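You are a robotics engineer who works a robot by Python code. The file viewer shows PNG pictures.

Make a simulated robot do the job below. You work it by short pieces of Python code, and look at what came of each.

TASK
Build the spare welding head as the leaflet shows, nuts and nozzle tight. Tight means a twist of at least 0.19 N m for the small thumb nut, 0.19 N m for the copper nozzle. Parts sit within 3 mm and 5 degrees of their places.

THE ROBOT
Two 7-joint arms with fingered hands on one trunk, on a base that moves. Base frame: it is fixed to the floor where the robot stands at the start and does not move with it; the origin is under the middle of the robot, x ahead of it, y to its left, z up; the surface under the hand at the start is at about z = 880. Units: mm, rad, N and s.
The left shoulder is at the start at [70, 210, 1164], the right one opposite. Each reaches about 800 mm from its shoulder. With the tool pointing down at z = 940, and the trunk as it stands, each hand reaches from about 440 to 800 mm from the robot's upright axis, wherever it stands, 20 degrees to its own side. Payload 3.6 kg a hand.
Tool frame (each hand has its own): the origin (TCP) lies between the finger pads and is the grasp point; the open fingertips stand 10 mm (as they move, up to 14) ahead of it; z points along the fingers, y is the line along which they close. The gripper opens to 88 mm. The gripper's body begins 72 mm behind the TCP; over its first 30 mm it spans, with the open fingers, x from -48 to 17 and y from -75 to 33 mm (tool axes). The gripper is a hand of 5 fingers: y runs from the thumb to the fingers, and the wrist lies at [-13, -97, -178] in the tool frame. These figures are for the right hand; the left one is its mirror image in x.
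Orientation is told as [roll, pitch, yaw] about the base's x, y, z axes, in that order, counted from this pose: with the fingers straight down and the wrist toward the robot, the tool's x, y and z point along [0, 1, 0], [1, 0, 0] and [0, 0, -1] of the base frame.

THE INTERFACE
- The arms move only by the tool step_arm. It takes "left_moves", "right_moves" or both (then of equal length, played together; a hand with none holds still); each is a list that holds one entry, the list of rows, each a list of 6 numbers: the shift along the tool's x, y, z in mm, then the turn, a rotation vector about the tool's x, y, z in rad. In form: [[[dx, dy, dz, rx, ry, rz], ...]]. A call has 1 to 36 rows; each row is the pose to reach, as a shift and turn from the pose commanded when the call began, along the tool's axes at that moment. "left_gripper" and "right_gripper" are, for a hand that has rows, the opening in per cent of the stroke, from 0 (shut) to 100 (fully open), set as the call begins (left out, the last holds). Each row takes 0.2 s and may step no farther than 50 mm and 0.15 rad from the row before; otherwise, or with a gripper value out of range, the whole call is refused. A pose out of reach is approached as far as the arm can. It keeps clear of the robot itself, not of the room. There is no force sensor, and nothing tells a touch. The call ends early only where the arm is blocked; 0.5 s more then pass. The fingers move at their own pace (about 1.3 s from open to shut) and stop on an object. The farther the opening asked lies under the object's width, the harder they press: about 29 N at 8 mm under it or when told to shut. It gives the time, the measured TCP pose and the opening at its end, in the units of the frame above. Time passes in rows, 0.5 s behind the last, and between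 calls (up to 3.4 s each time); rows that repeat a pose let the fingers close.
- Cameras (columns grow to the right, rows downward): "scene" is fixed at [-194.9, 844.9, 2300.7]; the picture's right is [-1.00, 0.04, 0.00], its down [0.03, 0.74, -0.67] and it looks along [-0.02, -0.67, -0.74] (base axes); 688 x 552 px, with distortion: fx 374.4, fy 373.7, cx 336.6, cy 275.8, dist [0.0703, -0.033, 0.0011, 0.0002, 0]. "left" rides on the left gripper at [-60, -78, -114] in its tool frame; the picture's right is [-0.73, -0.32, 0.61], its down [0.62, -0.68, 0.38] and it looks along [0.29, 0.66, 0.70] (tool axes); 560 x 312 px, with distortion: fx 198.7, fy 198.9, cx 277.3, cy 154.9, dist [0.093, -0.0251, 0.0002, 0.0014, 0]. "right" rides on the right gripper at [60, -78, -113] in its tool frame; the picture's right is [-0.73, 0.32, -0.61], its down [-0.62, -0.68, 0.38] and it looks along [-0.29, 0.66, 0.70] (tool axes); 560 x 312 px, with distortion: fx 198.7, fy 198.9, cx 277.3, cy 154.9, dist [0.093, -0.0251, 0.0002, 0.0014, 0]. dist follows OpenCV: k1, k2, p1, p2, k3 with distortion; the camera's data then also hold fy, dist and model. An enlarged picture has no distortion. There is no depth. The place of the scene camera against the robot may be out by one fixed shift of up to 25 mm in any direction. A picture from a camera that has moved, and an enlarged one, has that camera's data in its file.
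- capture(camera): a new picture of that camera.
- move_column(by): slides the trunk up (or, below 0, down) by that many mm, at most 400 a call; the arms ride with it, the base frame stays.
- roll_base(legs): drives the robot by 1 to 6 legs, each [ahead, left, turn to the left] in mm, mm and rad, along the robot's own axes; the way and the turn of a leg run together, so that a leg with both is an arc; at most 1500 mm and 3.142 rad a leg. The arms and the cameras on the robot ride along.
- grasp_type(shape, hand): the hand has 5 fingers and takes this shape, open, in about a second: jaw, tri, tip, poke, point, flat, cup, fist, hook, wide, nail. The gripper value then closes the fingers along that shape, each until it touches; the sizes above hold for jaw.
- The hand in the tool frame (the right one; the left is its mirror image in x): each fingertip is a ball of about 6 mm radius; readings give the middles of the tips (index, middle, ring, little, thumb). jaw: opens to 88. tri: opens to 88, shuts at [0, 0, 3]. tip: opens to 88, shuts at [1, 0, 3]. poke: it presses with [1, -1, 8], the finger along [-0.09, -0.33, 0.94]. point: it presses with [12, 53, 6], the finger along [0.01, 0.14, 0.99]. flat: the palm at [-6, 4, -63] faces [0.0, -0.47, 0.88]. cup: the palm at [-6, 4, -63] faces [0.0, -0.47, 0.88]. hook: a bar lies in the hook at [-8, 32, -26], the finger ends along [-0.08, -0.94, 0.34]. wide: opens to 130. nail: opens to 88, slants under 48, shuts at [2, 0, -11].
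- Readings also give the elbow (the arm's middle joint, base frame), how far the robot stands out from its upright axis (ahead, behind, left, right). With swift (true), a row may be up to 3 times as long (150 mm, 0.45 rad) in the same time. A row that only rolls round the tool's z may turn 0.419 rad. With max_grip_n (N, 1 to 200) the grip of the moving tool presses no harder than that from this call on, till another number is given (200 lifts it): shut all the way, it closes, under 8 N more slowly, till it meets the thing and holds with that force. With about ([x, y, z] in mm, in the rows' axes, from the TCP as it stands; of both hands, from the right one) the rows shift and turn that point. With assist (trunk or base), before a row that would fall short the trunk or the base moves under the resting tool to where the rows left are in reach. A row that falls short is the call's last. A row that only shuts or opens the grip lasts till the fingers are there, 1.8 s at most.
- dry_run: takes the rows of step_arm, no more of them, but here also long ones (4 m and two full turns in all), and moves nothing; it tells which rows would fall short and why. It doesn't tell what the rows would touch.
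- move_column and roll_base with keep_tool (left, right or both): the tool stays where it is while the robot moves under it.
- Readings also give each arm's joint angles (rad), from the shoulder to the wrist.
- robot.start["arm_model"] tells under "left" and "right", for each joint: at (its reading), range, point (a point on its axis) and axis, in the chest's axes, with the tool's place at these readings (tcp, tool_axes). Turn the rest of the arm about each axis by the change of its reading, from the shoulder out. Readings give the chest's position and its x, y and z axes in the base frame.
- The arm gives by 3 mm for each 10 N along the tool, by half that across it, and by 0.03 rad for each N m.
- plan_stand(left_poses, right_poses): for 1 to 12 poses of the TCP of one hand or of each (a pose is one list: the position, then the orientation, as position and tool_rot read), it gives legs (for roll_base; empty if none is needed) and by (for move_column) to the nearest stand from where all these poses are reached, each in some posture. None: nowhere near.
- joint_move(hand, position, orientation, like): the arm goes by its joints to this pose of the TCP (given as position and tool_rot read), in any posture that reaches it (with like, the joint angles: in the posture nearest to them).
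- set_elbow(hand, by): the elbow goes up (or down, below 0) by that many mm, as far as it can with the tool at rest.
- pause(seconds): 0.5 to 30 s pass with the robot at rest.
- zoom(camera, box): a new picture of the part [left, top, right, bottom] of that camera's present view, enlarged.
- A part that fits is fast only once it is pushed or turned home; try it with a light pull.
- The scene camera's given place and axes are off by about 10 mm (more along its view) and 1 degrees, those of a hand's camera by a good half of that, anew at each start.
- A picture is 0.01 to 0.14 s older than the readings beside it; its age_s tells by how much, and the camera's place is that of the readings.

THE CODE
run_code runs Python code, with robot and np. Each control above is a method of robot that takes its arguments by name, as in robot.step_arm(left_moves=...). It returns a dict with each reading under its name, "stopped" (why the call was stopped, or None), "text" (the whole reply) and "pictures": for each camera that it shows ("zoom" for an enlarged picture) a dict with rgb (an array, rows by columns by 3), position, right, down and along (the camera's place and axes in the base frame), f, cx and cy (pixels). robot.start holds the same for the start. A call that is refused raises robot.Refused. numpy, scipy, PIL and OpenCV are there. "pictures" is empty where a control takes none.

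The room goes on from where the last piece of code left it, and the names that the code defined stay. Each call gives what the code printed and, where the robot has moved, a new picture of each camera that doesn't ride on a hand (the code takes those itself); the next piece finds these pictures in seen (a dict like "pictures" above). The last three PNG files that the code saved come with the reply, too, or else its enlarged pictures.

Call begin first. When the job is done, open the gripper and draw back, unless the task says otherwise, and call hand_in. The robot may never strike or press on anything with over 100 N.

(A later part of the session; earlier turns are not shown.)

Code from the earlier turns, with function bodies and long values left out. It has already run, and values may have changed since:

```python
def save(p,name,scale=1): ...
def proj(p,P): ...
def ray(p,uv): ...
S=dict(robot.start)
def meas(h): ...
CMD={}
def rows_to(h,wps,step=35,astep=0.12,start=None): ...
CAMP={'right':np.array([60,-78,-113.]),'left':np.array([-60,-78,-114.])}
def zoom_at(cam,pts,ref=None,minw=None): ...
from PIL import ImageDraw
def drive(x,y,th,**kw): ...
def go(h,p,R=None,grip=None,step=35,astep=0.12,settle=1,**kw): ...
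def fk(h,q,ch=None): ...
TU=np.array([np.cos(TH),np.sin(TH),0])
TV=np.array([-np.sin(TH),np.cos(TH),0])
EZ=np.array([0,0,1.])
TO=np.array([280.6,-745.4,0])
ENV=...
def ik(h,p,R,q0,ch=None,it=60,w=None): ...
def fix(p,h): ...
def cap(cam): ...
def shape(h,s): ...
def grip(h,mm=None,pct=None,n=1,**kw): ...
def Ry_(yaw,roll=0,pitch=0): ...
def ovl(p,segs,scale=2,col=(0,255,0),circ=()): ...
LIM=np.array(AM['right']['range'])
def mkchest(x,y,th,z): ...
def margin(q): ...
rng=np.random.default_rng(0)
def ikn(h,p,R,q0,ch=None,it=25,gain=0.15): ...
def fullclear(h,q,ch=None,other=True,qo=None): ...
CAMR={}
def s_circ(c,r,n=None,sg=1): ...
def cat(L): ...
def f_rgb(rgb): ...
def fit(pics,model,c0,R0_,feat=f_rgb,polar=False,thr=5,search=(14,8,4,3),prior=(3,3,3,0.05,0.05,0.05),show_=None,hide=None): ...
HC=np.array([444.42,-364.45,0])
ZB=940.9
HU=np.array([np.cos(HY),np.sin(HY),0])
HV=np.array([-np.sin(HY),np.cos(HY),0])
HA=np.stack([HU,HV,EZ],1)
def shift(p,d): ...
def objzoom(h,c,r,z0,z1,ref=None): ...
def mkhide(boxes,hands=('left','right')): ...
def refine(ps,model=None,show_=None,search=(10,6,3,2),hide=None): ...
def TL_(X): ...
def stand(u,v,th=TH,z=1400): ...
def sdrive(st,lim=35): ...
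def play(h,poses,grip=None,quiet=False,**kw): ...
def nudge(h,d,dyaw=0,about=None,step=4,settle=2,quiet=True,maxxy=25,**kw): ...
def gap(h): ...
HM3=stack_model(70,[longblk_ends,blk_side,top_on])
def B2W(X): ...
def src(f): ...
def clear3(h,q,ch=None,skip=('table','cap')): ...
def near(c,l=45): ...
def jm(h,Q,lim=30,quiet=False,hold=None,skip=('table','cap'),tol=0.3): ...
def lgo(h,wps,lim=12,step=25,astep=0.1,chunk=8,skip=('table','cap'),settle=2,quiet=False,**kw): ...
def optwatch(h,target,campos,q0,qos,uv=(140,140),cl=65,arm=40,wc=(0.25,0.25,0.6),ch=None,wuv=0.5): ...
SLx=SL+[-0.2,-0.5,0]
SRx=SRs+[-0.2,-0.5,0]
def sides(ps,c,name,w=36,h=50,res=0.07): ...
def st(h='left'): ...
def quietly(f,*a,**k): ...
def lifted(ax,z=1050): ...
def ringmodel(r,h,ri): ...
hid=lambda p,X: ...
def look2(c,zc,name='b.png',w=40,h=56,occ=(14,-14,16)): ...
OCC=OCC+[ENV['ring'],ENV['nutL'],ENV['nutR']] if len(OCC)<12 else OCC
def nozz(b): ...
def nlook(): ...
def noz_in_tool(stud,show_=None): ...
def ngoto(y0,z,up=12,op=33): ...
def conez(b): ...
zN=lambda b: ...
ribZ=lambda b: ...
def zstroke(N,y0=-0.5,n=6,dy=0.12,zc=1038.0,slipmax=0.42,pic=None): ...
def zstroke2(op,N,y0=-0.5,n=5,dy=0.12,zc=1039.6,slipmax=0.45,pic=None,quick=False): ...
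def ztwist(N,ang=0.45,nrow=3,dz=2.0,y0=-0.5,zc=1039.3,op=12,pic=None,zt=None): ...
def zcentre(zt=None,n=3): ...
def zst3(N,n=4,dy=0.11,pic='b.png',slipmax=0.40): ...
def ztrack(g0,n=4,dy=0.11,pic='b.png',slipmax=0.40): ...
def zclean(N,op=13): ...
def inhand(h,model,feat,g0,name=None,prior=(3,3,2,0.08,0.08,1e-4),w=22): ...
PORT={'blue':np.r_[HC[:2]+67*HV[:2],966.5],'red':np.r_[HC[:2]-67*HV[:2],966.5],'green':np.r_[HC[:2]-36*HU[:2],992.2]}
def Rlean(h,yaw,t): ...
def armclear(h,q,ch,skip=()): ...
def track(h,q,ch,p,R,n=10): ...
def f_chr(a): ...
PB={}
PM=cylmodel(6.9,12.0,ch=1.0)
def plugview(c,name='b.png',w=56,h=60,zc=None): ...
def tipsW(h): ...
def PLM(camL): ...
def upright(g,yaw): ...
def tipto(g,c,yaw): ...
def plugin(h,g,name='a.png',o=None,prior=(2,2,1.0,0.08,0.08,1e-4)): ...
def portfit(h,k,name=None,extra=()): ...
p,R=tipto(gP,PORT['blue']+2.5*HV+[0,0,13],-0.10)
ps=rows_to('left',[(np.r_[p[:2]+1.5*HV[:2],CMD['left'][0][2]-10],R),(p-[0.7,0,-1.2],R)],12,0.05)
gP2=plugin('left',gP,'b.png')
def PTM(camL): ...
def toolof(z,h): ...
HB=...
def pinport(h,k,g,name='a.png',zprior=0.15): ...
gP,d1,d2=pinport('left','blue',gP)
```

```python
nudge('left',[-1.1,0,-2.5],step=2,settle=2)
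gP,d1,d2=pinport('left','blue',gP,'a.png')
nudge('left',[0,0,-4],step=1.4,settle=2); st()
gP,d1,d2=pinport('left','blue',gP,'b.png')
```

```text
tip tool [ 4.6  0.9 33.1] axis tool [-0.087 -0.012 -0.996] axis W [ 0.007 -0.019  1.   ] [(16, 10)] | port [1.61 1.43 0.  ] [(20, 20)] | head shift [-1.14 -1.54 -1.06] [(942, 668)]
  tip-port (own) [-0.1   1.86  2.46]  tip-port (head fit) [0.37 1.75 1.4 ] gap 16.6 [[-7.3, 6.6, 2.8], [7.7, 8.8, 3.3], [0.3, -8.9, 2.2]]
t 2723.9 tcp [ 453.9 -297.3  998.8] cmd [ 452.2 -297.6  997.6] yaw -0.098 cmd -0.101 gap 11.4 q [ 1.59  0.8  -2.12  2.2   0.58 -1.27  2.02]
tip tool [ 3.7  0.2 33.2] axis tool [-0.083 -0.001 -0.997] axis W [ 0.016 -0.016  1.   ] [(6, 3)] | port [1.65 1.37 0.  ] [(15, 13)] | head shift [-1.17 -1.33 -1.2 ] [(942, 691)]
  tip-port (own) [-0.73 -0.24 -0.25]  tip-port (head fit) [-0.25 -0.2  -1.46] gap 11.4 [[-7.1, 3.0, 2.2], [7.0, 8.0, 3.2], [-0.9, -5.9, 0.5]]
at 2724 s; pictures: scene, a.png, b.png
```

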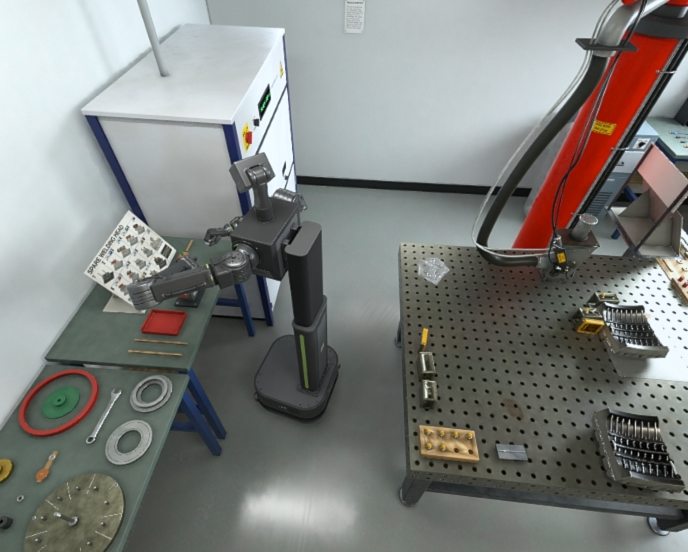

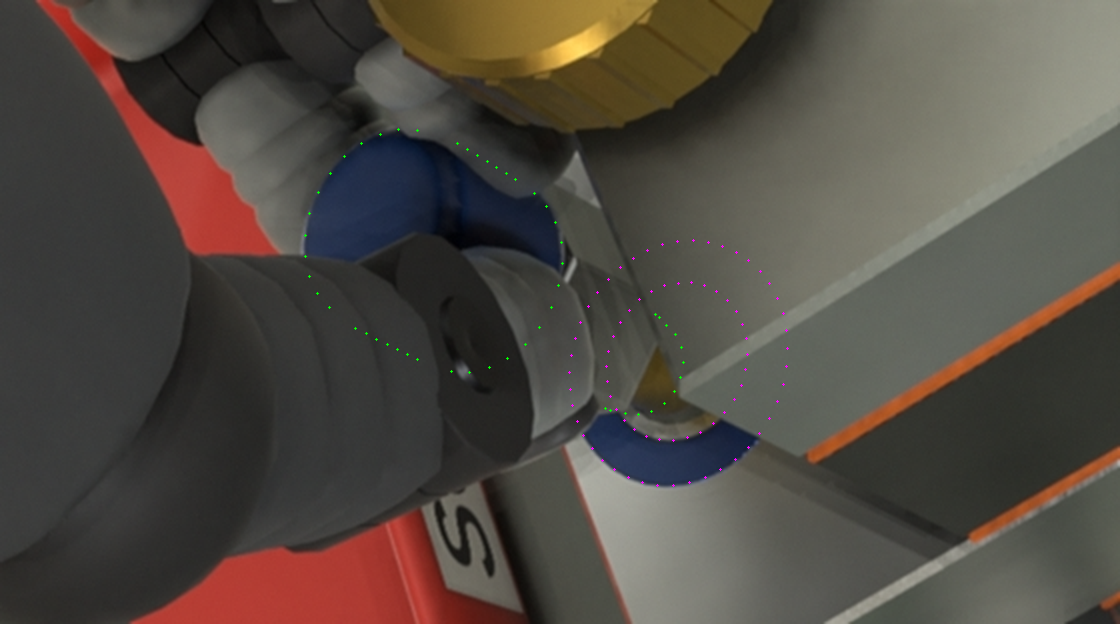

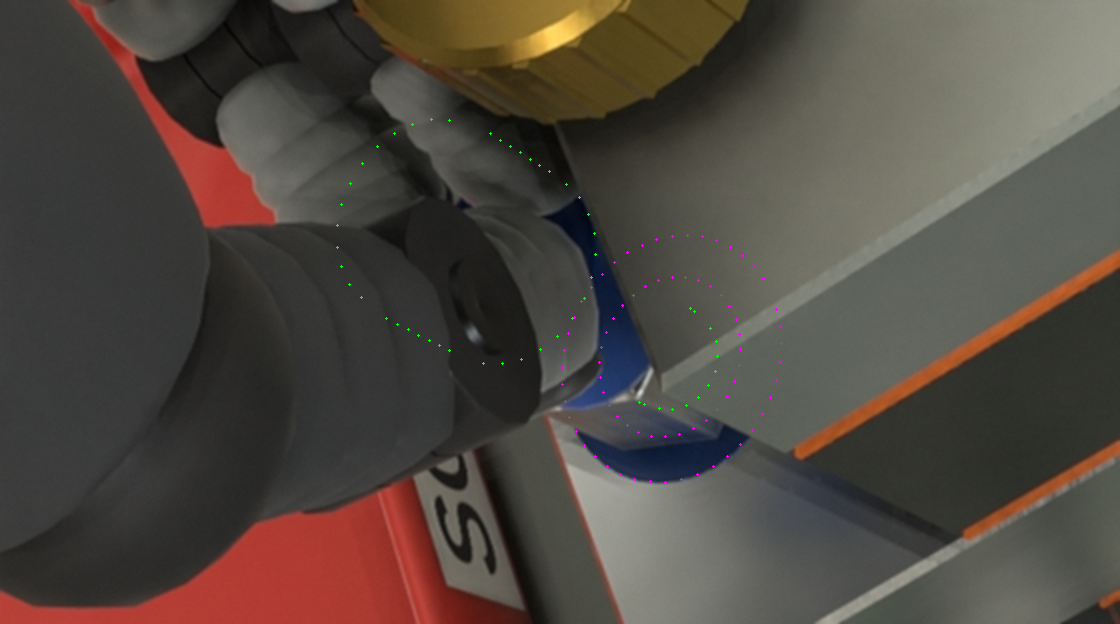

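```python
grip('left',20,n=3,max_grip_n=200); nudge('left',[0,1.5,12],step=3); nudge('left',[0,8,35],step=8); st()
z=objzoom('left',PORT['blue'],16,960,996); save(z,'a.png',2); sides((z,),PORT['blue']+[0,0,14],'b.png',44,56,0.075)
```

```text
left opening 19.1 [[-8.5, 15.2, 3.3], [6.6, 16.1, 4.3], [0.7, -17.0, 3.2]]
t 2728.4 tcp [ 453.5 -288.8 1044.3] cmd [ 452.2 -288.1 1044.6] yaw -0.101 cmd -0.101 gap 32.6 q [ 1.71  0.87 -2.09  2.29  0.7  -1.31  1.95]
at 2728 s; pictures: scene, a.png, b.png
```

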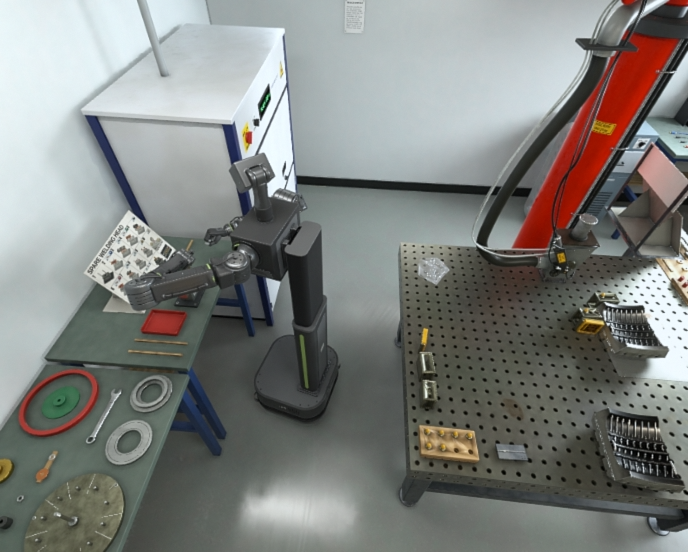

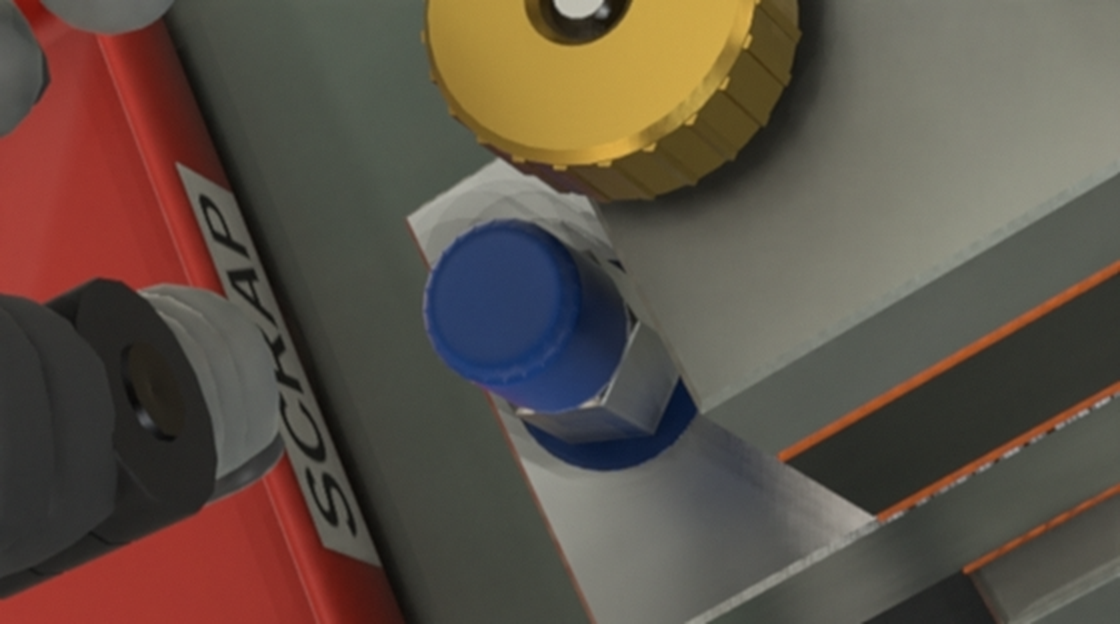

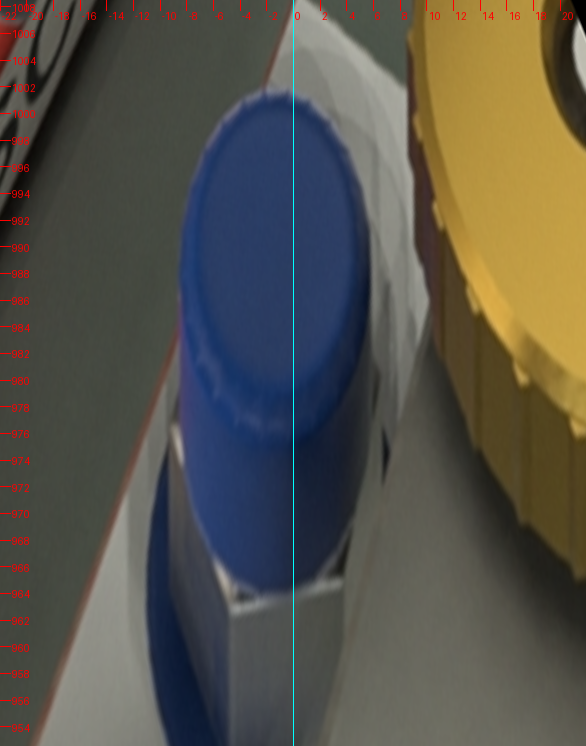

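```python
nudge('left',[0,25,45],step=12,maxxy=40); shape('left','poke'); grip('left',pct=0,n=3,max_grip_n=200)
def plugtop(h,k,name=None):
    ref=cap(h); B=zoom_at(h,[HC+HU*a+HV*b+EZ*c_ for a in(-46,26) for b in(-80,80) for c_ in(950,1030)],ref); z=objzoom(h,PORT[k],14,PORT[k][2]-2,PORT[k][2]+30,ref)
    dh=quietly(refine,[B],HM3,hide=mkhide(OCC,(h,))); z=shift(z,dh)
    c,R,info=fit([z],PM,PORT[k]+[0,0,12],np.eye(3),f_chr,False,6,search=(30,16,8,4,3),prior=(0.3,0.3,6,1e-4,1e-4,1e-4),show_=name,hide=mkhide(HB,(h,)))
    print(k,'gap under hex %.2f'%(c[2]-12-PORT[k][2]),(c-PORT[k])[:2].round(1),info,dh.round(1)); return z
def pokeat(h,k,R,depth=6.5,top=None,side=(0,0,0)):
    top=top or PORT[k][2]+24; tp=np.array(S[h+'_fingertips'][0]); p=np.r_[PORT[k][:2],top+6.7]-R@tp+np.array(side)
    lgo(h,[(np.r_[p[:2],max(CMD[h][0][2],p[2]+40)],R),(p+[0,0,25],R)],lim=3,step=15,settle=3,quiet=True); E=[]
    for dz in (16,9,4): go(h,p+[0,0,dz],R,step=5,settle=2,quiet=True); E.append(meas(h)[0]-CMD[h][0])
    e=np.mean(E,0); go(h,p-e+[0,0,2],R,step=2,settle=2,quiet=True); print('bias',e.round(1)); return p,e
RP=Rlean('left',-0.35,0.15); pp,e=pokeat('left','blue',RP)
z=plugtop('left','blue','a.png'); print(tipsW('left')[0])
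```

```text
left poke None 0.0 [[-1.1, 4.0, 4.3], [8.1, -2.6, -35.1], [21.5, -6.3, -40.3], [31.3, -7.0, -47.1], [-10.2, 1.1, -32.2]]
left opening 0.0 [[-1.9, 1.6, 3.1], [8.3, -3.3, -40.2], [-5.6, -2.2, -33.7]]
Traceback (most recent call last):
  File "code409", line 12, in <module>
    RP=Rlean('left',-0.35,0.15); pp,e=pokeat('left','blue',RP)
                                      ~~~~~~^^^^^^^^^^^^^^^^^^
  File "code409", line 9, in pokeat
    lgo(h,[(np.r_[p[:2],max(CMD[h][0][2],p[2]+40)],R),(p+[0,0,25],R)],lim=3,step=15,settle=3,quiet=True); E=[]
    ~~~^^^^^^^^^^^^^^^^^^^^^^^^^^^^^^^^^^^^^^^^^^^^^^^^^^^^^^^^^^^^^^^^^^^^^^^^^^^^^^^^^^^^^^^^^^^^^^^^^
  File "code256", line 14, in lgo
    W=chk(np.array(S[h+'_joint angles']),ps)
  File "code256", line 12, in chk
    assert min(w.values())>=lim,('too tight',{k:v for k,v in w.items() if v<lim})
           ^^^^^^^^^^^^^^^^^^^^
AssertionError: ('too tight', {'nutL': 2.6})
at 2732 s; pictures: scene
```

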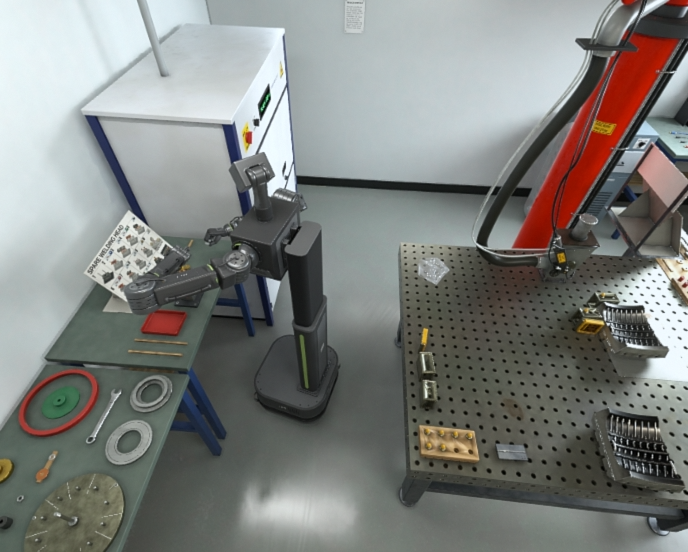

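```python
RP=Rlean('left',-0.2,0.2); pp,e=pokeat('left','blue',RP)
z=plugtop('left','blue','a.png'); print(tipsW('left')[0])
```

```text
bias [2.1 1.  0.4]
blue gap under hex 0.12 [-0.  -0.1] [(21, 18)] [-0.2  0.1 -0. ]
[ 453.883 -298.735  998.53 ]
at 2738 s; pictures: scene, a.png
```

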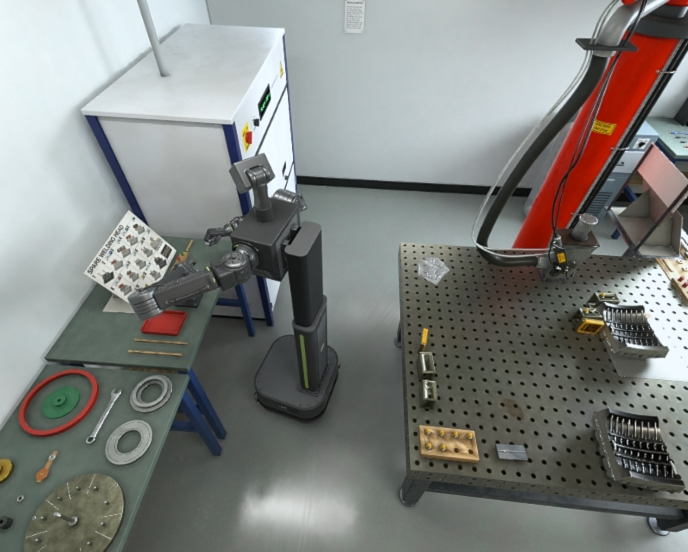

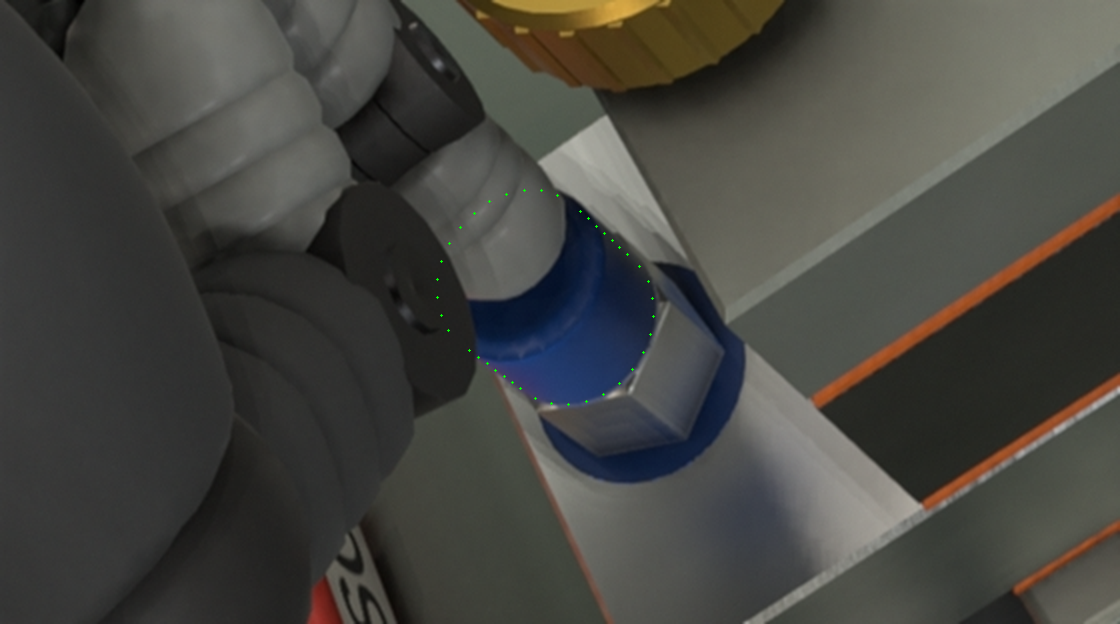

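```python
nudge('left',[-0.5,0.5,-8.5],step=1.5,settle=3); print('give',(meas('left')[0]-CMD['left'][0]-e).round(1),S['left_fingertips'][0])
z=plugtop('left','blue','a.png')
nudge('left',[0,0,30],step=4); z=plugtop('left','blue','b.png')
```

```text
give [-0.4 -2.   6.1] [-2.1, -2.1, 1.7]
blue gap under hex -0.34 [-0. -0.] [(20, 16)] [ 0.7 -0.6 -0. ]
blue gap under hex 0.07 [ 0.  -0.1] [(31, 25)] [-0.2  0.1  0.7]
at 2742 s; pictures: scene, a.png, b.png
```

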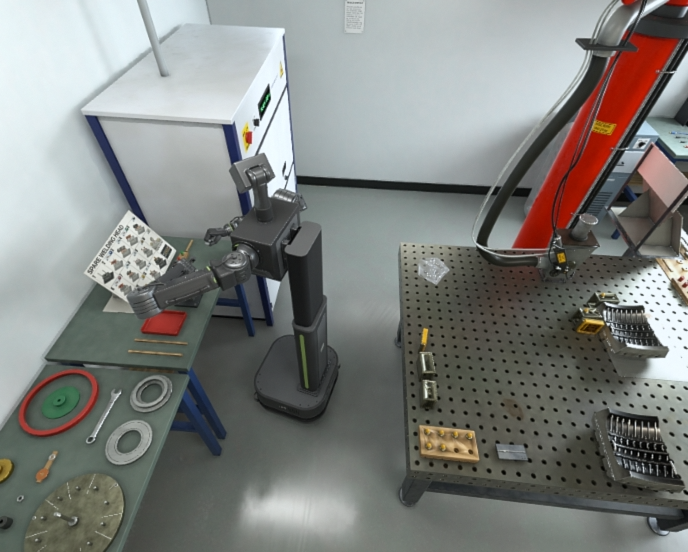

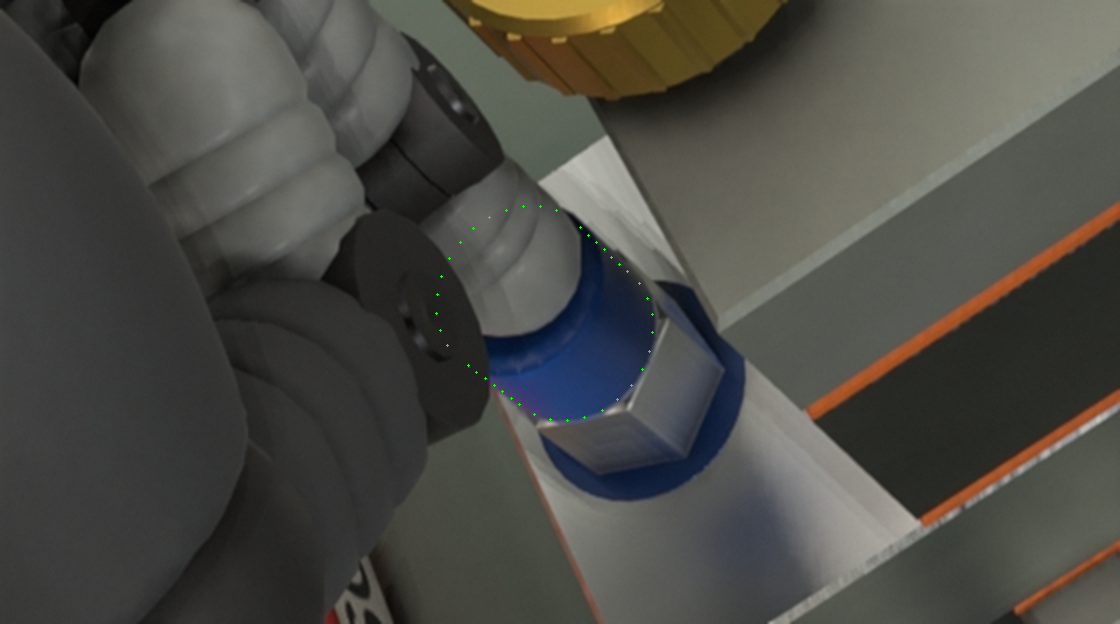

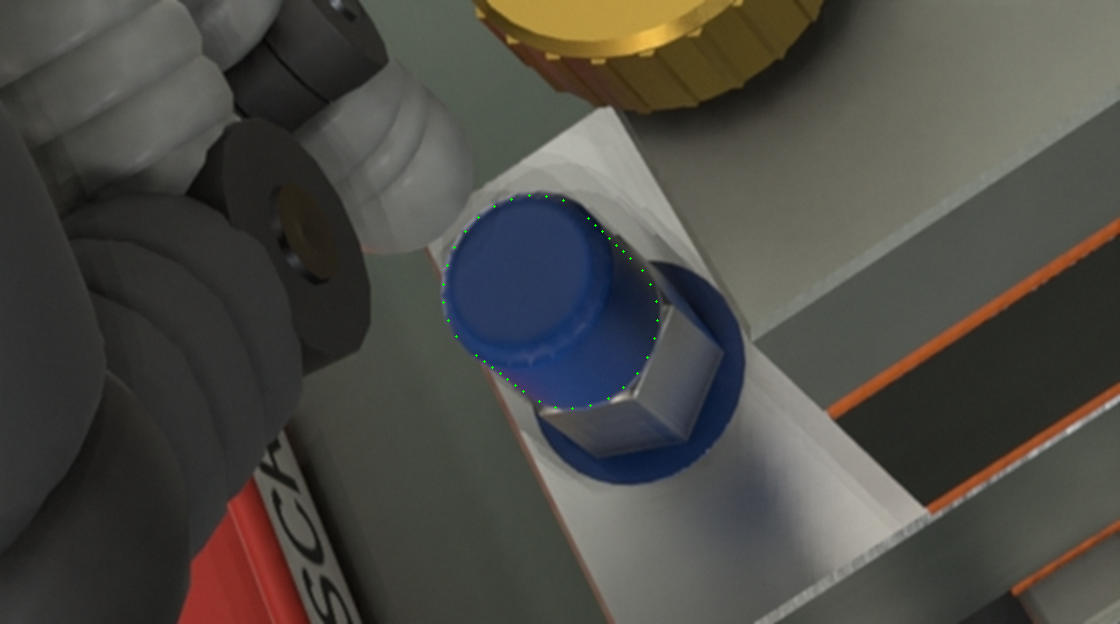

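```python
def pulltest(h,k,R,N=2,op=8,up=4.5):
    shape(h,'tip'); grip(h,24,n=4,max_grip_n=200)
    p=PORT[k]+[0,0,18]-R@np.array([0.,0,3.]); e=meas(h)[0]-CMD[h][0]
    go(h,np.r_[p[:2],CMD[h][0][2]],R,step=15,astep=0.08,settle=1,quiet=True); E=[]
    for dz in (40,28,18): go(h,p+[0,0,dz],R,step=10,settle=2,quiet=True); E.append(meas(h)[0]-CMD[h][0])
    e=np.mean(E,0); go(h,p-e,R,step=4,settle=2,quiet=True)
    grip(h,op,n=6,max_grip_n=N); print('gap tip',np.array(S[h+'_fingertips'])[0,1]-np.array(S[h+'_fingertips'])[4,1],meas(h)[0]-p)
    plugtop(h,k,'a.png'); nudge(h,[0,0,up],step=1,settle=3); print(meas(h)[0]-p,np.array(S[h+'_fingertips'])[[0,4]].tolist()); plugtop(h,k,'b.png')
nudge('left',[0,15,45],step=12,maxxy=40)
pulltest('left','blue',Rlean('left',-0.13,0.2))
```

```text
left tip None 79.6 [[-0.1, 46.3, 3.3], [8.3, -3.3, -40.2], [20.4, -6.7, -45.9], [31.0, -6.4, -52.5], [-0.7, -47.0, 1.6]]
left opening 21.5 [[-0.2, 18.0, 3.3], [8.2, -2.7, -39.7], [0.4, -18.9, 3.1]]
left opening 9.5 [[0.3, 11.0, 3.2], [7.5, -2.9, -43.1], [0.0, -12.4, 2.6]]
gap tip 23.4 [ 0.444  0.934 -0.44 ]
blue gap under hex 0.11 [ 0.1 -0.2] [(19, 13)] [-0.3 -0.7  0. ]
[1.144 0.434 3.26 ] [[0.3, 11.0, 3.2], [-0.5, -13.0, 2.2]]
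blue gap under hex 0.09 [ 0.1 -0.2] [(12, 9)] [-0.8 -1.   0.1]
at 2756 s; pictures: scene, a.png, b.png
```

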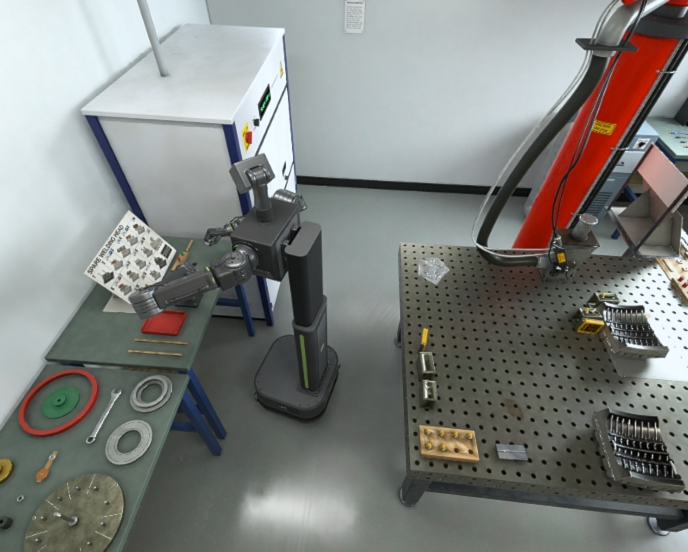

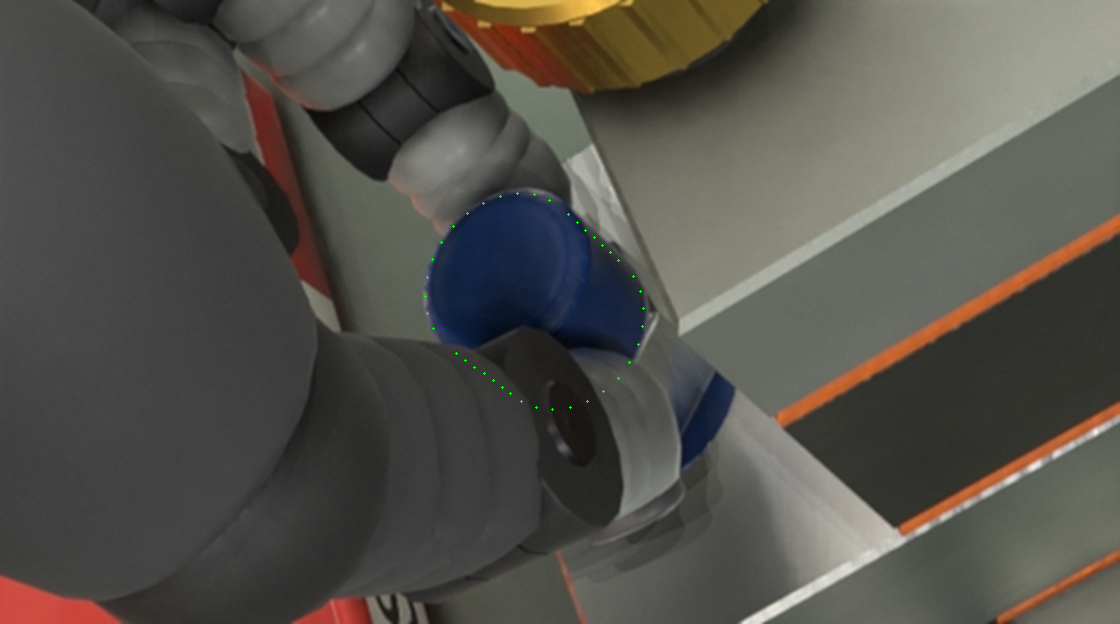

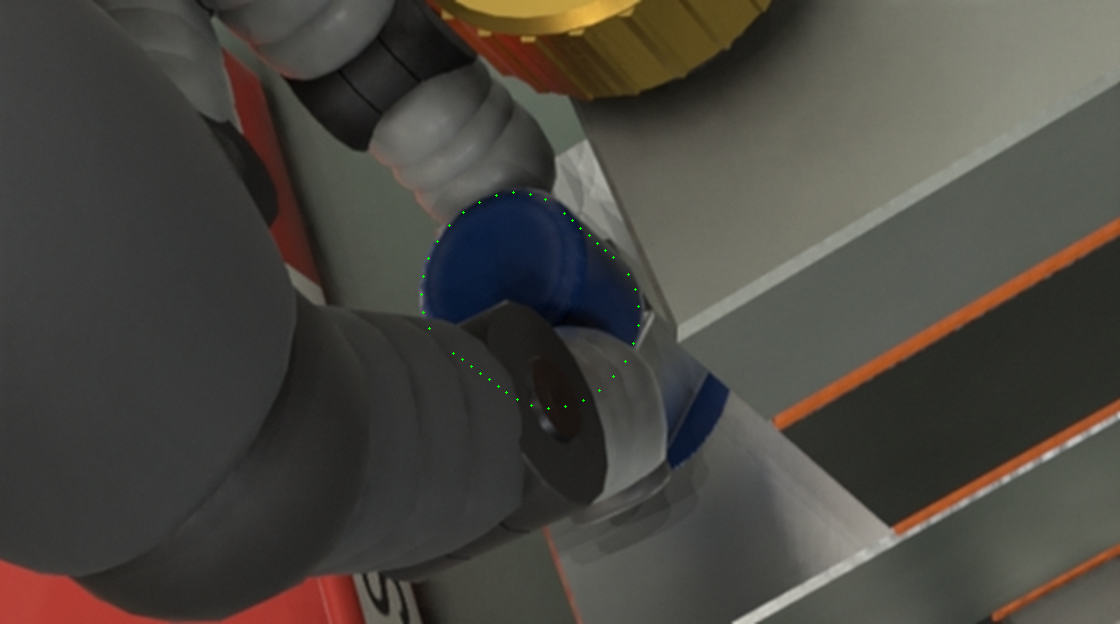

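```python
grip('left',26,n=3,max_grip_n=200); nudge('left',[0,3,30],step=6); nudge('left',[0,30,70],step=15,maxxy=50)
ENV['plugB']=(PORT['blue'],HA,np.array([-8,-8,0]),np.array([8,8,24]))
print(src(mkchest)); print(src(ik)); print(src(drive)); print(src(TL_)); print(TL_(np.r_[HC[:2],0]),TL_(PB['green']))
import time
def bestq(h,p,R,ch,n=8,seeds=()):
    out=[]
    for i in range(n+len(seeds)):
        q0=np.array(seeds[i]) if i<len(seeds) else rng.uniform(LIM[:,0]*0.8,LIM[:,1]*0.8)
        q,ep,er=ik(h,p,R,q0,ch,it=40)
        if ep>1 or er>0.01: continue
        q,ep,er=ikn(h,p,R,q,ch,it=15)
        if ep>1 or er>0.01: continue
        a=armclear(h,q,ch,skip=('parts',)); f=fullclear(h,q,ch,other=False)
        out.append((round(margin(q),2),a['cab'][0],min(v[0] for v in a.values()),round(f['torso']),q))
    out.sort(key=lambda o:-(min(o[0],0.35)*200+min(o[1],70)+min(o[2],25)*2+min(o[3],40)))
    return out
t0=time.time()
for stt in [(-280,545,-0.115),(-330,560,-0.4),(-330,620,-0.6),(-300,660,-0.8)]:
    s_=stand(*stt); ch=mkchest(s_[0],s_[1],s_[2],1290); print(stt)
    for nm,p,R in [('pickG',PB['green']+[0,0,9],Ry_(-0.4)),('pickR',PB['red']+[0,0,9],Ry_(-0.4)),('putR',PORT['red']+[0,0,26],Ry_(-0.45)),('putG',PORT['green']+[0,0,26],Ry_(-1.5))]:
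        o=bestq('right',p,R,ch,n=4,seeds=[[1.3,0.6,-1.5,1.5,0.8,-0.8,1.5],[0.8,0.8,-0.9,1.6,0.3,0.5,0.7]]); print('  ',nm,(o[0][:4],o[0][4].round(2)) if o else None)
print(time.time()-t0)
```

```text
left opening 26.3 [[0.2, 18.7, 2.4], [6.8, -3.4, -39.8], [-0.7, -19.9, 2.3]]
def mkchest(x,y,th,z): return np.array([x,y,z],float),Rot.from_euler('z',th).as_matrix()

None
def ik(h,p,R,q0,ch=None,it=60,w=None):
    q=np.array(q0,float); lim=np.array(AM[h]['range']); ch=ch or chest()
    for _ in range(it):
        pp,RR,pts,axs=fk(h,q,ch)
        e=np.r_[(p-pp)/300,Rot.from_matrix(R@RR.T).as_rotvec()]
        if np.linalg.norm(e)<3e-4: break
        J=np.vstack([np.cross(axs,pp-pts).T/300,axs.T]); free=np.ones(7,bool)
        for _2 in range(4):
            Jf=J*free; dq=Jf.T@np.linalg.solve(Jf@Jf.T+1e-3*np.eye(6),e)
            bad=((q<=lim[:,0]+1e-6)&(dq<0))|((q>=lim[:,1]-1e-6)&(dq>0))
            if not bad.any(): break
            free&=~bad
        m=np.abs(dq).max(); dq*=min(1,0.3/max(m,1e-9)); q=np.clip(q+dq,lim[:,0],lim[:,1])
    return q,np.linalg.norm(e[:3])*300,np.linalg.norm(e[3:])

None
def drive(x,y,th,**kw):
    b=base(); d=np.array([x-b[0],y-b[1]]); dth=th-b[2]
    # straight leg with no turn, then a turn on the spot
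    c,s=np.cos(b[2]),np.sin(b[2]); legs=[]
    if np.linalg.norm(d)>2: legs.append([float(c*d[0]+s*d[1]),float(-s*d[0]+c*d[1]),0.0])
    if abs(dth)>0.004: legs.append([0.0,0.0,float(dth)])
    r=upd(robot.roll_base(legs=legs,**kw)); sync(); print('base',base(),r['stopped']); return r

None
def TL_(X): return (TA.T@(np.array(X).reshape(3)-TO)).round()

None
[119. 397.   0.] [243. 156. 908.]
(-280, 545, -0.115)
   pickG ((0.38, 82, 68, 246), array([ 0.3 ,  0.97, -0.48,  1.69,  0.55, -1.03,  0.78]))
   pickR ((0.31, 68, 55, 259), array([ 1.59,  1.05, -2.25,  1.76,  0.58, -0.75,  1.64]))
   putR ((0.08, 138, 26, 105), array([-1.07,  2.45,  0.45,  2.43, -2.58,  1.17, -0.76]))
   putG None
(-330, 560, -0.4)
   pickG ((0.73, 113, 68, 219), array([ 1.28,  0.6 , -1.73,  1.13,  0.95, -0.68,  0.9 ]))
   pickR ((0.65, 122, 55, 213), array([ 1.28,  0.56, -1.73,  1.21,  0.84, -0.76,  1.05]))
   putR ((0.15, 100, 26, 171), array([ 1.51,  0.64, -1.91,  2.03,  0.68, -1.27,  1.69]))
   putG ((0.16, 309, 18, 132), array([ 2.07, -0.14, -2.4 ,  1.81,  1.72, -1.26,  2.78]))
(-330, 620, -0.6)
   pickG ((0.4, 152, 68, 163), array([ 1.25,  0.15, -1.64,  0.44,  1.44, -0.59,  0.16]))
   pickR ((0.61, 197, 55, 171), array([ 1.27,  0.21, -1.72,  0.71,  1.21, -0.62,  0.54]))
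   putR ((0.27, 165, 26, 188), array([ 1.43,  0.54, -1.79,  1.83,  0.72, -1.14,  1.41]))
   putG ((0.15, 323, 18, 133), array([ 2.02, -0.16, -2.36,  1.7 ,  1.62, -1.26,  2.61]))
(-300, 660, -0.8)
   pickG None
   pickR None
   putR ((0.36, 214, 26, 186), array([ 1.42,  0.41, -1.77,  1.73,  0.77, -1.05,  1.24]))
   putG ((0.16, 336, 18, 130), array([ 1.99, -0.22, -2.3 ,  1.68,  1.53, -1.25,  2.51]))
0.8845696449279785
at 2761 s; pictures: scene
```

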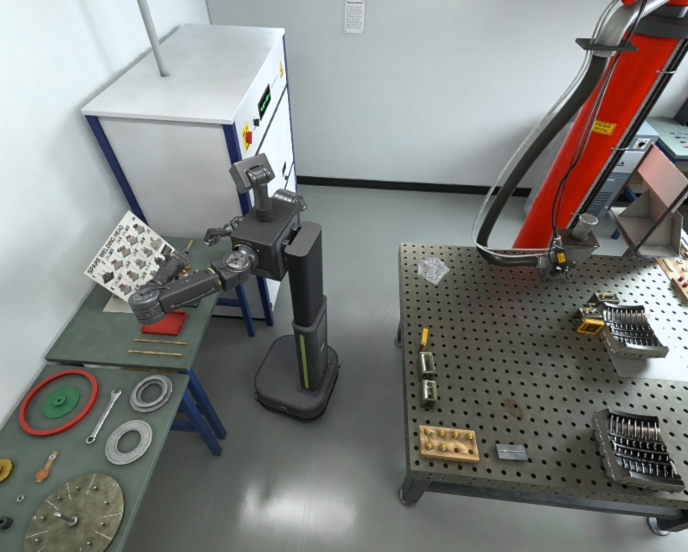

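```python
res=[]
seedG=np.array([2.02,-0.16,-2.36,1.7,1.62,-1.26,2.61]); seedP=np.array([1.28,0.6,-1.73,1.13,0.95,-0.68,0.9]); seedR=np.array([1.43,0.54,-1.79,1.83,0.72,-1.14,1.41])
for u in (-320,-360,-400):
  for v in (520,560,600):
    for th in (-0.4,-0.55,-0.7):
      for zc in (1250,1310):
        s_=stand(u,v,th); ch=mkchest(s_[0],s_[1],th,zc); ms=[]
        for p,R,sd in [(PB['green']+[0,0,9],Ry_(-0.4),seedP),(PORT['red']+[0,0,30],Ry_(-0.43),seedR),(PORT['green']+[0,0,28],Ry_(-1.55),seedG),(PORT['green']+[0,0,75],Ry_(-1.55),seedG)]:
            q,ep,er=ikn('right',p,R,sd,ch,it=12); a=armclear('right',q,ch)
            ms.append(round(margin(q),2) if ep<1 and er<0.01 and a['cab'][0]>60 else -1)
        res.append((min(ms),u,v,th,zc,ms))
res.sort(key=lambda r:-r[0])
for r in res[:12]: print(r)
sc=cap('scene')
for uv in [(215,452),(219,450),(272,324),(247,335)]:
    d=np.array(ray(sc,np.array(uv,float))).reshape(-1)[-3:]; X=sc['position']-d*sc['position'][2]/d[2]; print(uv,TL_(X))
```

```text
(0.16, -320, 600, -0.55, 1250, [0.72, 0.22, 0.16, 0.16])
(0.15, -320, 560, -0.4, 1310, [0.76, 0.16, 0.15, 0.17])
(0.15, -320, 600, -0.4, 1250, [0.71, 0.18, 0.15, 0.16])
(0.15, -320, 600, -0.55, 1310, [0.72, 0.27, 0.15, 0.16])
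(0.14, -320, 520, -0.4, 1250, [0.58, 0.14, 0.14, 0.14])
(0.14, -320, 560, -0.4, 1250, [0.64, 0.14, 0.17, 0.15])
(0.13, -320, 560, -0.55, 1250, [0.67, 0.18, 0.13, 0.13])
(0.13, -360, 600, -0.4, 1250, [0.74, 0.23, 0.14, 0.13])
(0.13, -360, 600, -0.4, 1310, [0.65, 0.28, 0.13, 0.14])
(0.12, -320, 520, -0.4, 1310, [0.69, 0.12, 0.14, 0.15])
(0.12, -320, 560, -0.55, 1310, [0.74, 0.21, 0.12, 0.13])
(0.12, -320, 600, -0.4, 1310, [0.83, 0.23, 0.12, 0.14])
(215, 452) [ 96. 864.   0.]
(219, 450) [ 76. 852.   0.]
(272, 324) [-54. -31.   0.]
(247, 335) [106.  76.   0.]
at 2761 s; pictures: none, as the robot has not moved
```

```python
sdrive(stand(-500,440,-0.378)); sdrive(stand(-490,600,-0.55)); print(S['chest position'])
STP=stand(-320,600,-0.55); chP=mkchest(*STP[:3],1300)
qT,ep,er=ikn('right',np.r_[PB['red'][:2]+[-40,0],1090.],Ry_(-0.3),seedP,chP); print(qT.round(2),ep,er,near(clear3('right',qT,chP),90))
q0=np.array(S['right_joint angles']); print(q0)
for t in np.linspace(0,1,9):
    q=q0+(qT-q0)*t; f=fullclear('right',q); print(round(t,2),B2W(fk('right',q)[0]).round(),near(clear3('right',q,None,()),100),round(f['arm']),round(f['torso']),round(f['headcam']))
```

```text
drive clearance {'l:studL': 74, 'l:blk2': 82, 'l:nutL': 68, 'l:noztip': 84, 'l:capon': 81, 'r:cab': 83}
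base [-167.1   -247.1     -0.375] None
u,v [-502.  444.    0.] [-167.1   -247.1     -0.375]
drive clearance {}
base [-135.9    -92.9     -0.542] None
u,v [-489.  600.    0.] [-136.     -92.9     -0.542]
[-133.2, -94.0, 1316.6]
[ 1.57  0.64 -1.67  1.44  1.18 -0.94  0.7 ] 0.0008958643702058905 2.715085757185755e-06 {}
[ 0.201  0.939 -0.761  2.077 -0.099  0.026  1.108]
0.0 [-117.  339. 1050.] {} 221 143 217
0.12 [ -80.  324. 1043.] {} 237 164 217
0.25 [ -47.  312. 1037.] {} 237 176 217
0.38 [ -20.  299. 1032.] {'blk2': (96.6, 'fing')} 227 189 217
0.5 [   3.  286. 1032.] {'studR': (99.4, 'fing'), 'blk1': (94.9, 'fing'), 'blk2': (83.4, 'fing'), 'nutR': (86.1, 'fing')} 222 203 217
0.62 [  20.  269. 1037.] {'studR': (98.1, 'fing'), 'blk1': (92.8, 'fing'), 'blk2': (85.3, 'fing'), 'nutR': (84.7, 'fing')} 222 215 217
0.75 [  31.  248. 1050.] {'nutR': (97.9, 'fing')} 227 226 217
0.88 [  36.  225. 1073.] {} 237 231 217
1.0 [  36.  199. 1105.] {} 252 231 217
at 2767 s; pictures: scene
```

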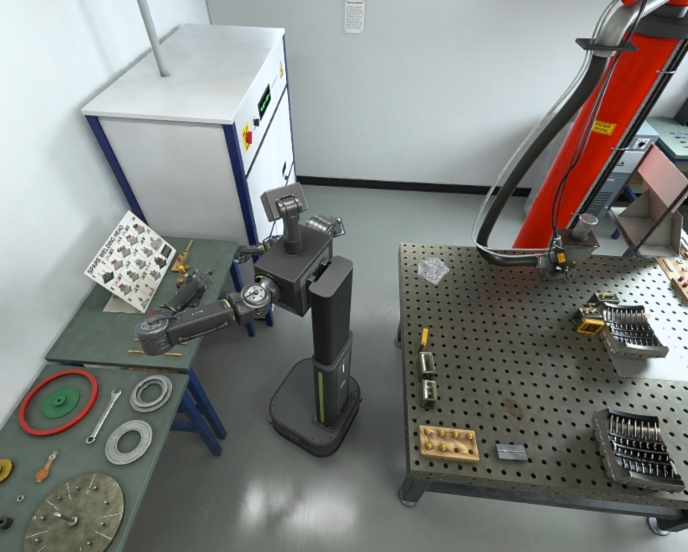

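```python
jm('right',[q0+(qT-q0)*t for t in (0.25,0.5,0.75,1.0)],lim=50)
qPR,_,_=ikn('right',PORT['red']+[0,0,30],Ry_(-0.43),seedR,chP); qPG,_,_=ikn('right',PORT['green']+[0,0,26],Ry_(-1.5),seedG,chP); qPG2,_,_=ikn('right',PORT['green']+[0,0,70],Ry_(-1.5),seedG,chP)
print(qPR.round(2),qPG.round(2))
W2B=lambda u,v,z: TO+u*TU+v*TV+EZ*z
tW=W2B(100,365,990); qL=np.array(S['left_joint angles'])
cands=[]
for cp in [(-90,440,1030),(-80,480,1040),(-50,530,1040)]:
    for sd in (qL,np.array([0.3,0.9,-0.9,2.1,0.0,0.0,1.0]),np.array([1.0,1.2,-1.5,2.2,0.3,0.3,1.2])):
        print(cp,end=' '); cands.append(optwatch('left',tW,W2B(*cp),sd,[qPR,qPG,qPG2],uv=(420,150),ch=chP,cl=50,arm=45))
```

```text
path {'blk2': 82.3, 'nutR': 83.6}
t 2768.7 W [ -48.  311. 1036.] err [-0.7 -0.2 -0.7] dq 0.06 gap -20.8
t 2769.9 W [   3.  285. 1033.] err [-0.1 -0.2  0.7] dq 0.03 gap -20.8
t 2771.2 W [  30.  249. 1050.] err [-0.9  1.1  0. ] dq 0.02 gap -20.8
t 2772.6 W [  35.  199. 1104.] err [-0.2 -0.1 -1.3] dq 0.02 gap -20.8
[ 1.52  0.56 -1.92  1.92  0.7  -1.13  1.55] [ 2.01 -0.17 -2.37  1.76  1.63 -1.26  2.7 ]
(-90, 440, 1030) [-0.16  0.48 -0.99  2.2  -1.37 -1.22  1.8 ] cam [ 244. -239. 1032.] uv [425. 145.] {'table': 74, 'head': 74, 'tray': 68, 'studL': 65, 'blk1': 51, 'blk2': 58, 'nutL': 54, 'plugB': 52, 'torso': 53} [92, 44, 50]
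(-90, 440, 1030) [-0.45  0.06 -0.76  2.06 -1.67 -1.05  1.97] cam [ 227. -276. 1032.] uv [427. 147.] {'table': 61, 'head': 73, 'tray': 77, 'studL': 72, 'blk1': 49, 'blk2': 56, 'nutL': 60, 'plugB': 50, 'torso': 62} [101, 42, 58]
(-90, 440, 1030) [-0.37  0.16 -0.87  2.02  1.52  1.22 -1.01] cam [ 221. -273. 1028.] uv [428. 150.] {'table': 53, 'head': 74, 'tray': 65, 'blk1': 48, 'blk2': 63, 'nutL': 68, 'plugB': 55, 'torso': 71} [115, 50, 71]
(-80, 480, 1040) [-0.15  0.5  -0.99  2.22 -1.31 -1.22  1.86] cam [ 247. -235. 1039.] uv [422. 150.] {'table': 74, 'head': 74, 'tray': 69, 'studL': 65, 'blk1': 49, 'blk2': 57, 'nutL': 53, 'plugB': 49, 'torso': 49} [95, 44, 53]
(-80, 480, 1040) [-0.59  0.03 -0.44  2.24 -1.44 -0.45  1.63] cam [ 256. -225. 1039.] uv [422. 150.] {'table': 77, 'head': 72, 'tray': 65, 'studL': 62, 'blk1': 48, 'blk2': 58, 'nutL': 52, 'plugB': 50, 'torso': 46} [94, 44, 53]
(-80, 480, 1040) [-0.24  0.4  -0.95  2.16  1.75  1.22 -1.13] cam [ 237. -243. 1038.] uv [423. 154.] {'table': 65, 'head': 76, 'tray': 73, 'studL': 73, 'blk1': 51, 'blk2': 60, 'nutL': 61, 'plugB': 49, 'torso': 60} [107, 49, 63]
(-50, 530, 1040) [ 0.36  0.91 -1.39  2.29 -1.07 -1.22  2.03] cam [ 287. -187. 1043.] uv [420. 148.] {'head': 78, 'tray': 62, 'studL': 64, 'blk1': 49, 'blk2': 62, 'nutL': 55, 'plugB': 49, 'torso': 55} [100, 45, 61]
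(-50, 530, 1040) [-0.54  0.13 -0.26  2.28 -0.58 -0.22  0.9 ] cam [ 288. -185. 1040.] uv [420. 149.] {'head': 78, 'tray': 61, 'studL': 64, 'blk1': 49, 'blk2': 63, 'nutL': 56, 'plugB': 49, 'torso': 49} [101, 45, 62]
(-50, 530, 1040) [ 0.27  0.88 -1.34  2.25  2.03  1.21 -0.94] cam [ 284. -186. 1039.] uv [422. 152.] {'table': 74, 'head': 75, 'tray': 54, 'studL': 69, 'blk1': 49, 'blk2': 64, 'nutL': 60, 'plugB': 49, 'torso': 64} [114, 58, 71]
at 2773 s; pictures: scene
```

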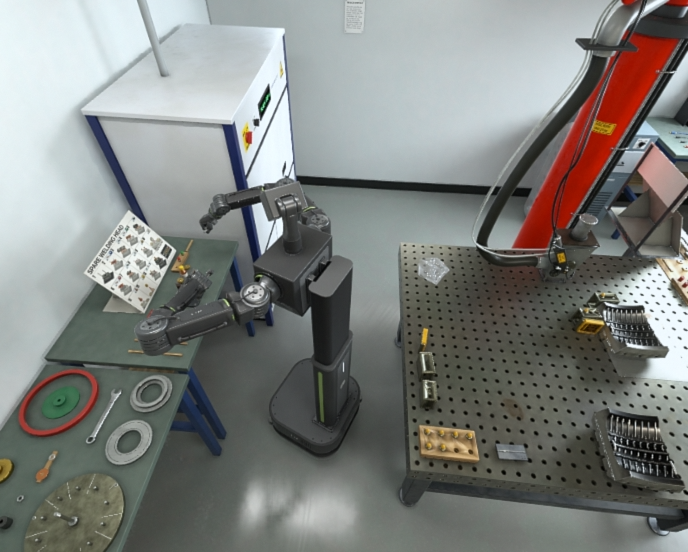

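```python
cands=[]; tW=W2B(90,397,1000)
for cp in [(0,660,1070),(-20,640,1090),(40,700,1070)]:
    for sd in (qL,np.array([0.36,0.91,-1.39,2.29,-1.07,-1.22,2.03]),np.array([1.0,1.2,-1.5,2.2,0.3,0.3,1.2])):
        print(cp,end=' '); cands.append(optwatch('left',tW,W2B(*cp),sd,[qPR,qPG,qPG2],uv=(420,150),ch=chP,cl=75,arm=90))
print(qL)
```

```text
(0, 660, 1070) [ 1.35  1.27 -2.37  2.3  -1.16 -0.94  2.79] cam [ 348.  -85. 1075.] uv [423. 149.] {'tray': 73} [161, 89, 119]
(0, 660, 1070) [ 0.42  1.35 -1.34  2.29 -1.22 -0.71  2.7 ] cam [ 349.  -81. 1073.] uv [423. 150.] {'tray': 73} [162, 89, 119]
(0, 660, 1070) [ 0.76  1.37 -1.68  2.22  1.78  0.69 -0.24] cam [ 365.  -71. 1071.] uv [420. 153.] {'tray': 73} [165, 89, 120]
(-20, 640, 1090) [ 1.3   1.24 -2.26  2.33 -0.93 -0.89  2.77] cam [ 353. -106. 1090.] uv [420. 152.] {'tray': 73} [157, 89, 119]
(-20, 640, 1090) [ 0.42  1.31 -1.3   2.32 -0.92 -0.68  2.57] cam [ 351. -102. 1088.] uv [420. 153.] {'tray': 73} [157, 89, 120]
(-20, 640, 1090) [ 0.91  1.33 -1.84  2.32  2.12  0.78 -0.41] cam [ 350.  -95. 1087.] uv [418. 154.] {'tray': 74} [158, 90, 121]
(40, 700, 1070) [ 1.16  1.37 -2.07  2.24 -1.27 -0.71  2.81] cam [ 370.  -73. 1074.] uv [425. 140.] {'tray': 75} [166, 89, 117]
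(40, 700, 1070) [ 0.26  1.36 -1.07  2.22 -1.34 -0.5   2.81] cam [ 376.  -72. 1074.] uv [424. 143.] {'tray': 75} [167, 89, 117]
(40, 700, 1070) [ 0.67  1.38 -1.45  2.05  1.25  0.5   0.31] cam [ 413.  -50. 1070.] uv [418. 151.] {'tray': 75} [178, 96, 126]
[ 1.796  1.105 -2.054  2.417  0.721 -1.199  1.845]
at 2773 s; pictures: none, as the robot has not moved
```

```python
shape('left','fist'); grip('left',pct=0,n=3,max_grip_n=5)
qW=cands[0]; qL=np.array(S['left_joint angles'])
for t in np.linspace(0,1,7):
    q=qL+(qW-qL)*t; f=fullclear('left',q); print(round(t,2),B2W(fk('left',q)[0]).round(),near(clear3('left',q,None,()),100),round(f['arm']),round(f['torso']),round(f['headcam']))
```

```text
left fist None 0.0 [[-4.9, -5.3, -44.5], [8.5, -6.3, -44.2], [20.6, -8.9, -48.3], [31.3, -9.0, -52.4], [-17.9, 16.9, -16.7]]
left opening 0.0 [[-5.6, -3.8, -48.7], [8.4, -5.6, -47.9], [-16.8, 15.4, -16.8]]
0.0 [ -21.  589. 1091.] {} 248 135 219
0.17 [   6.  590. 1081.] {} 255 137 219
0.33 [  21.  590. 1073.] {} 269 135 219
0.5 [  22.  590. 1066.] {} 288 131 219
0.67 [  10.  589. 1059.] {} 310 126 219
0.83 [ -17.  589. 1050.] {} 304 123 219
1.0 [ -57.  590. 1038.] {} 302 97 219
at 2775 s; pictures: scene
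```

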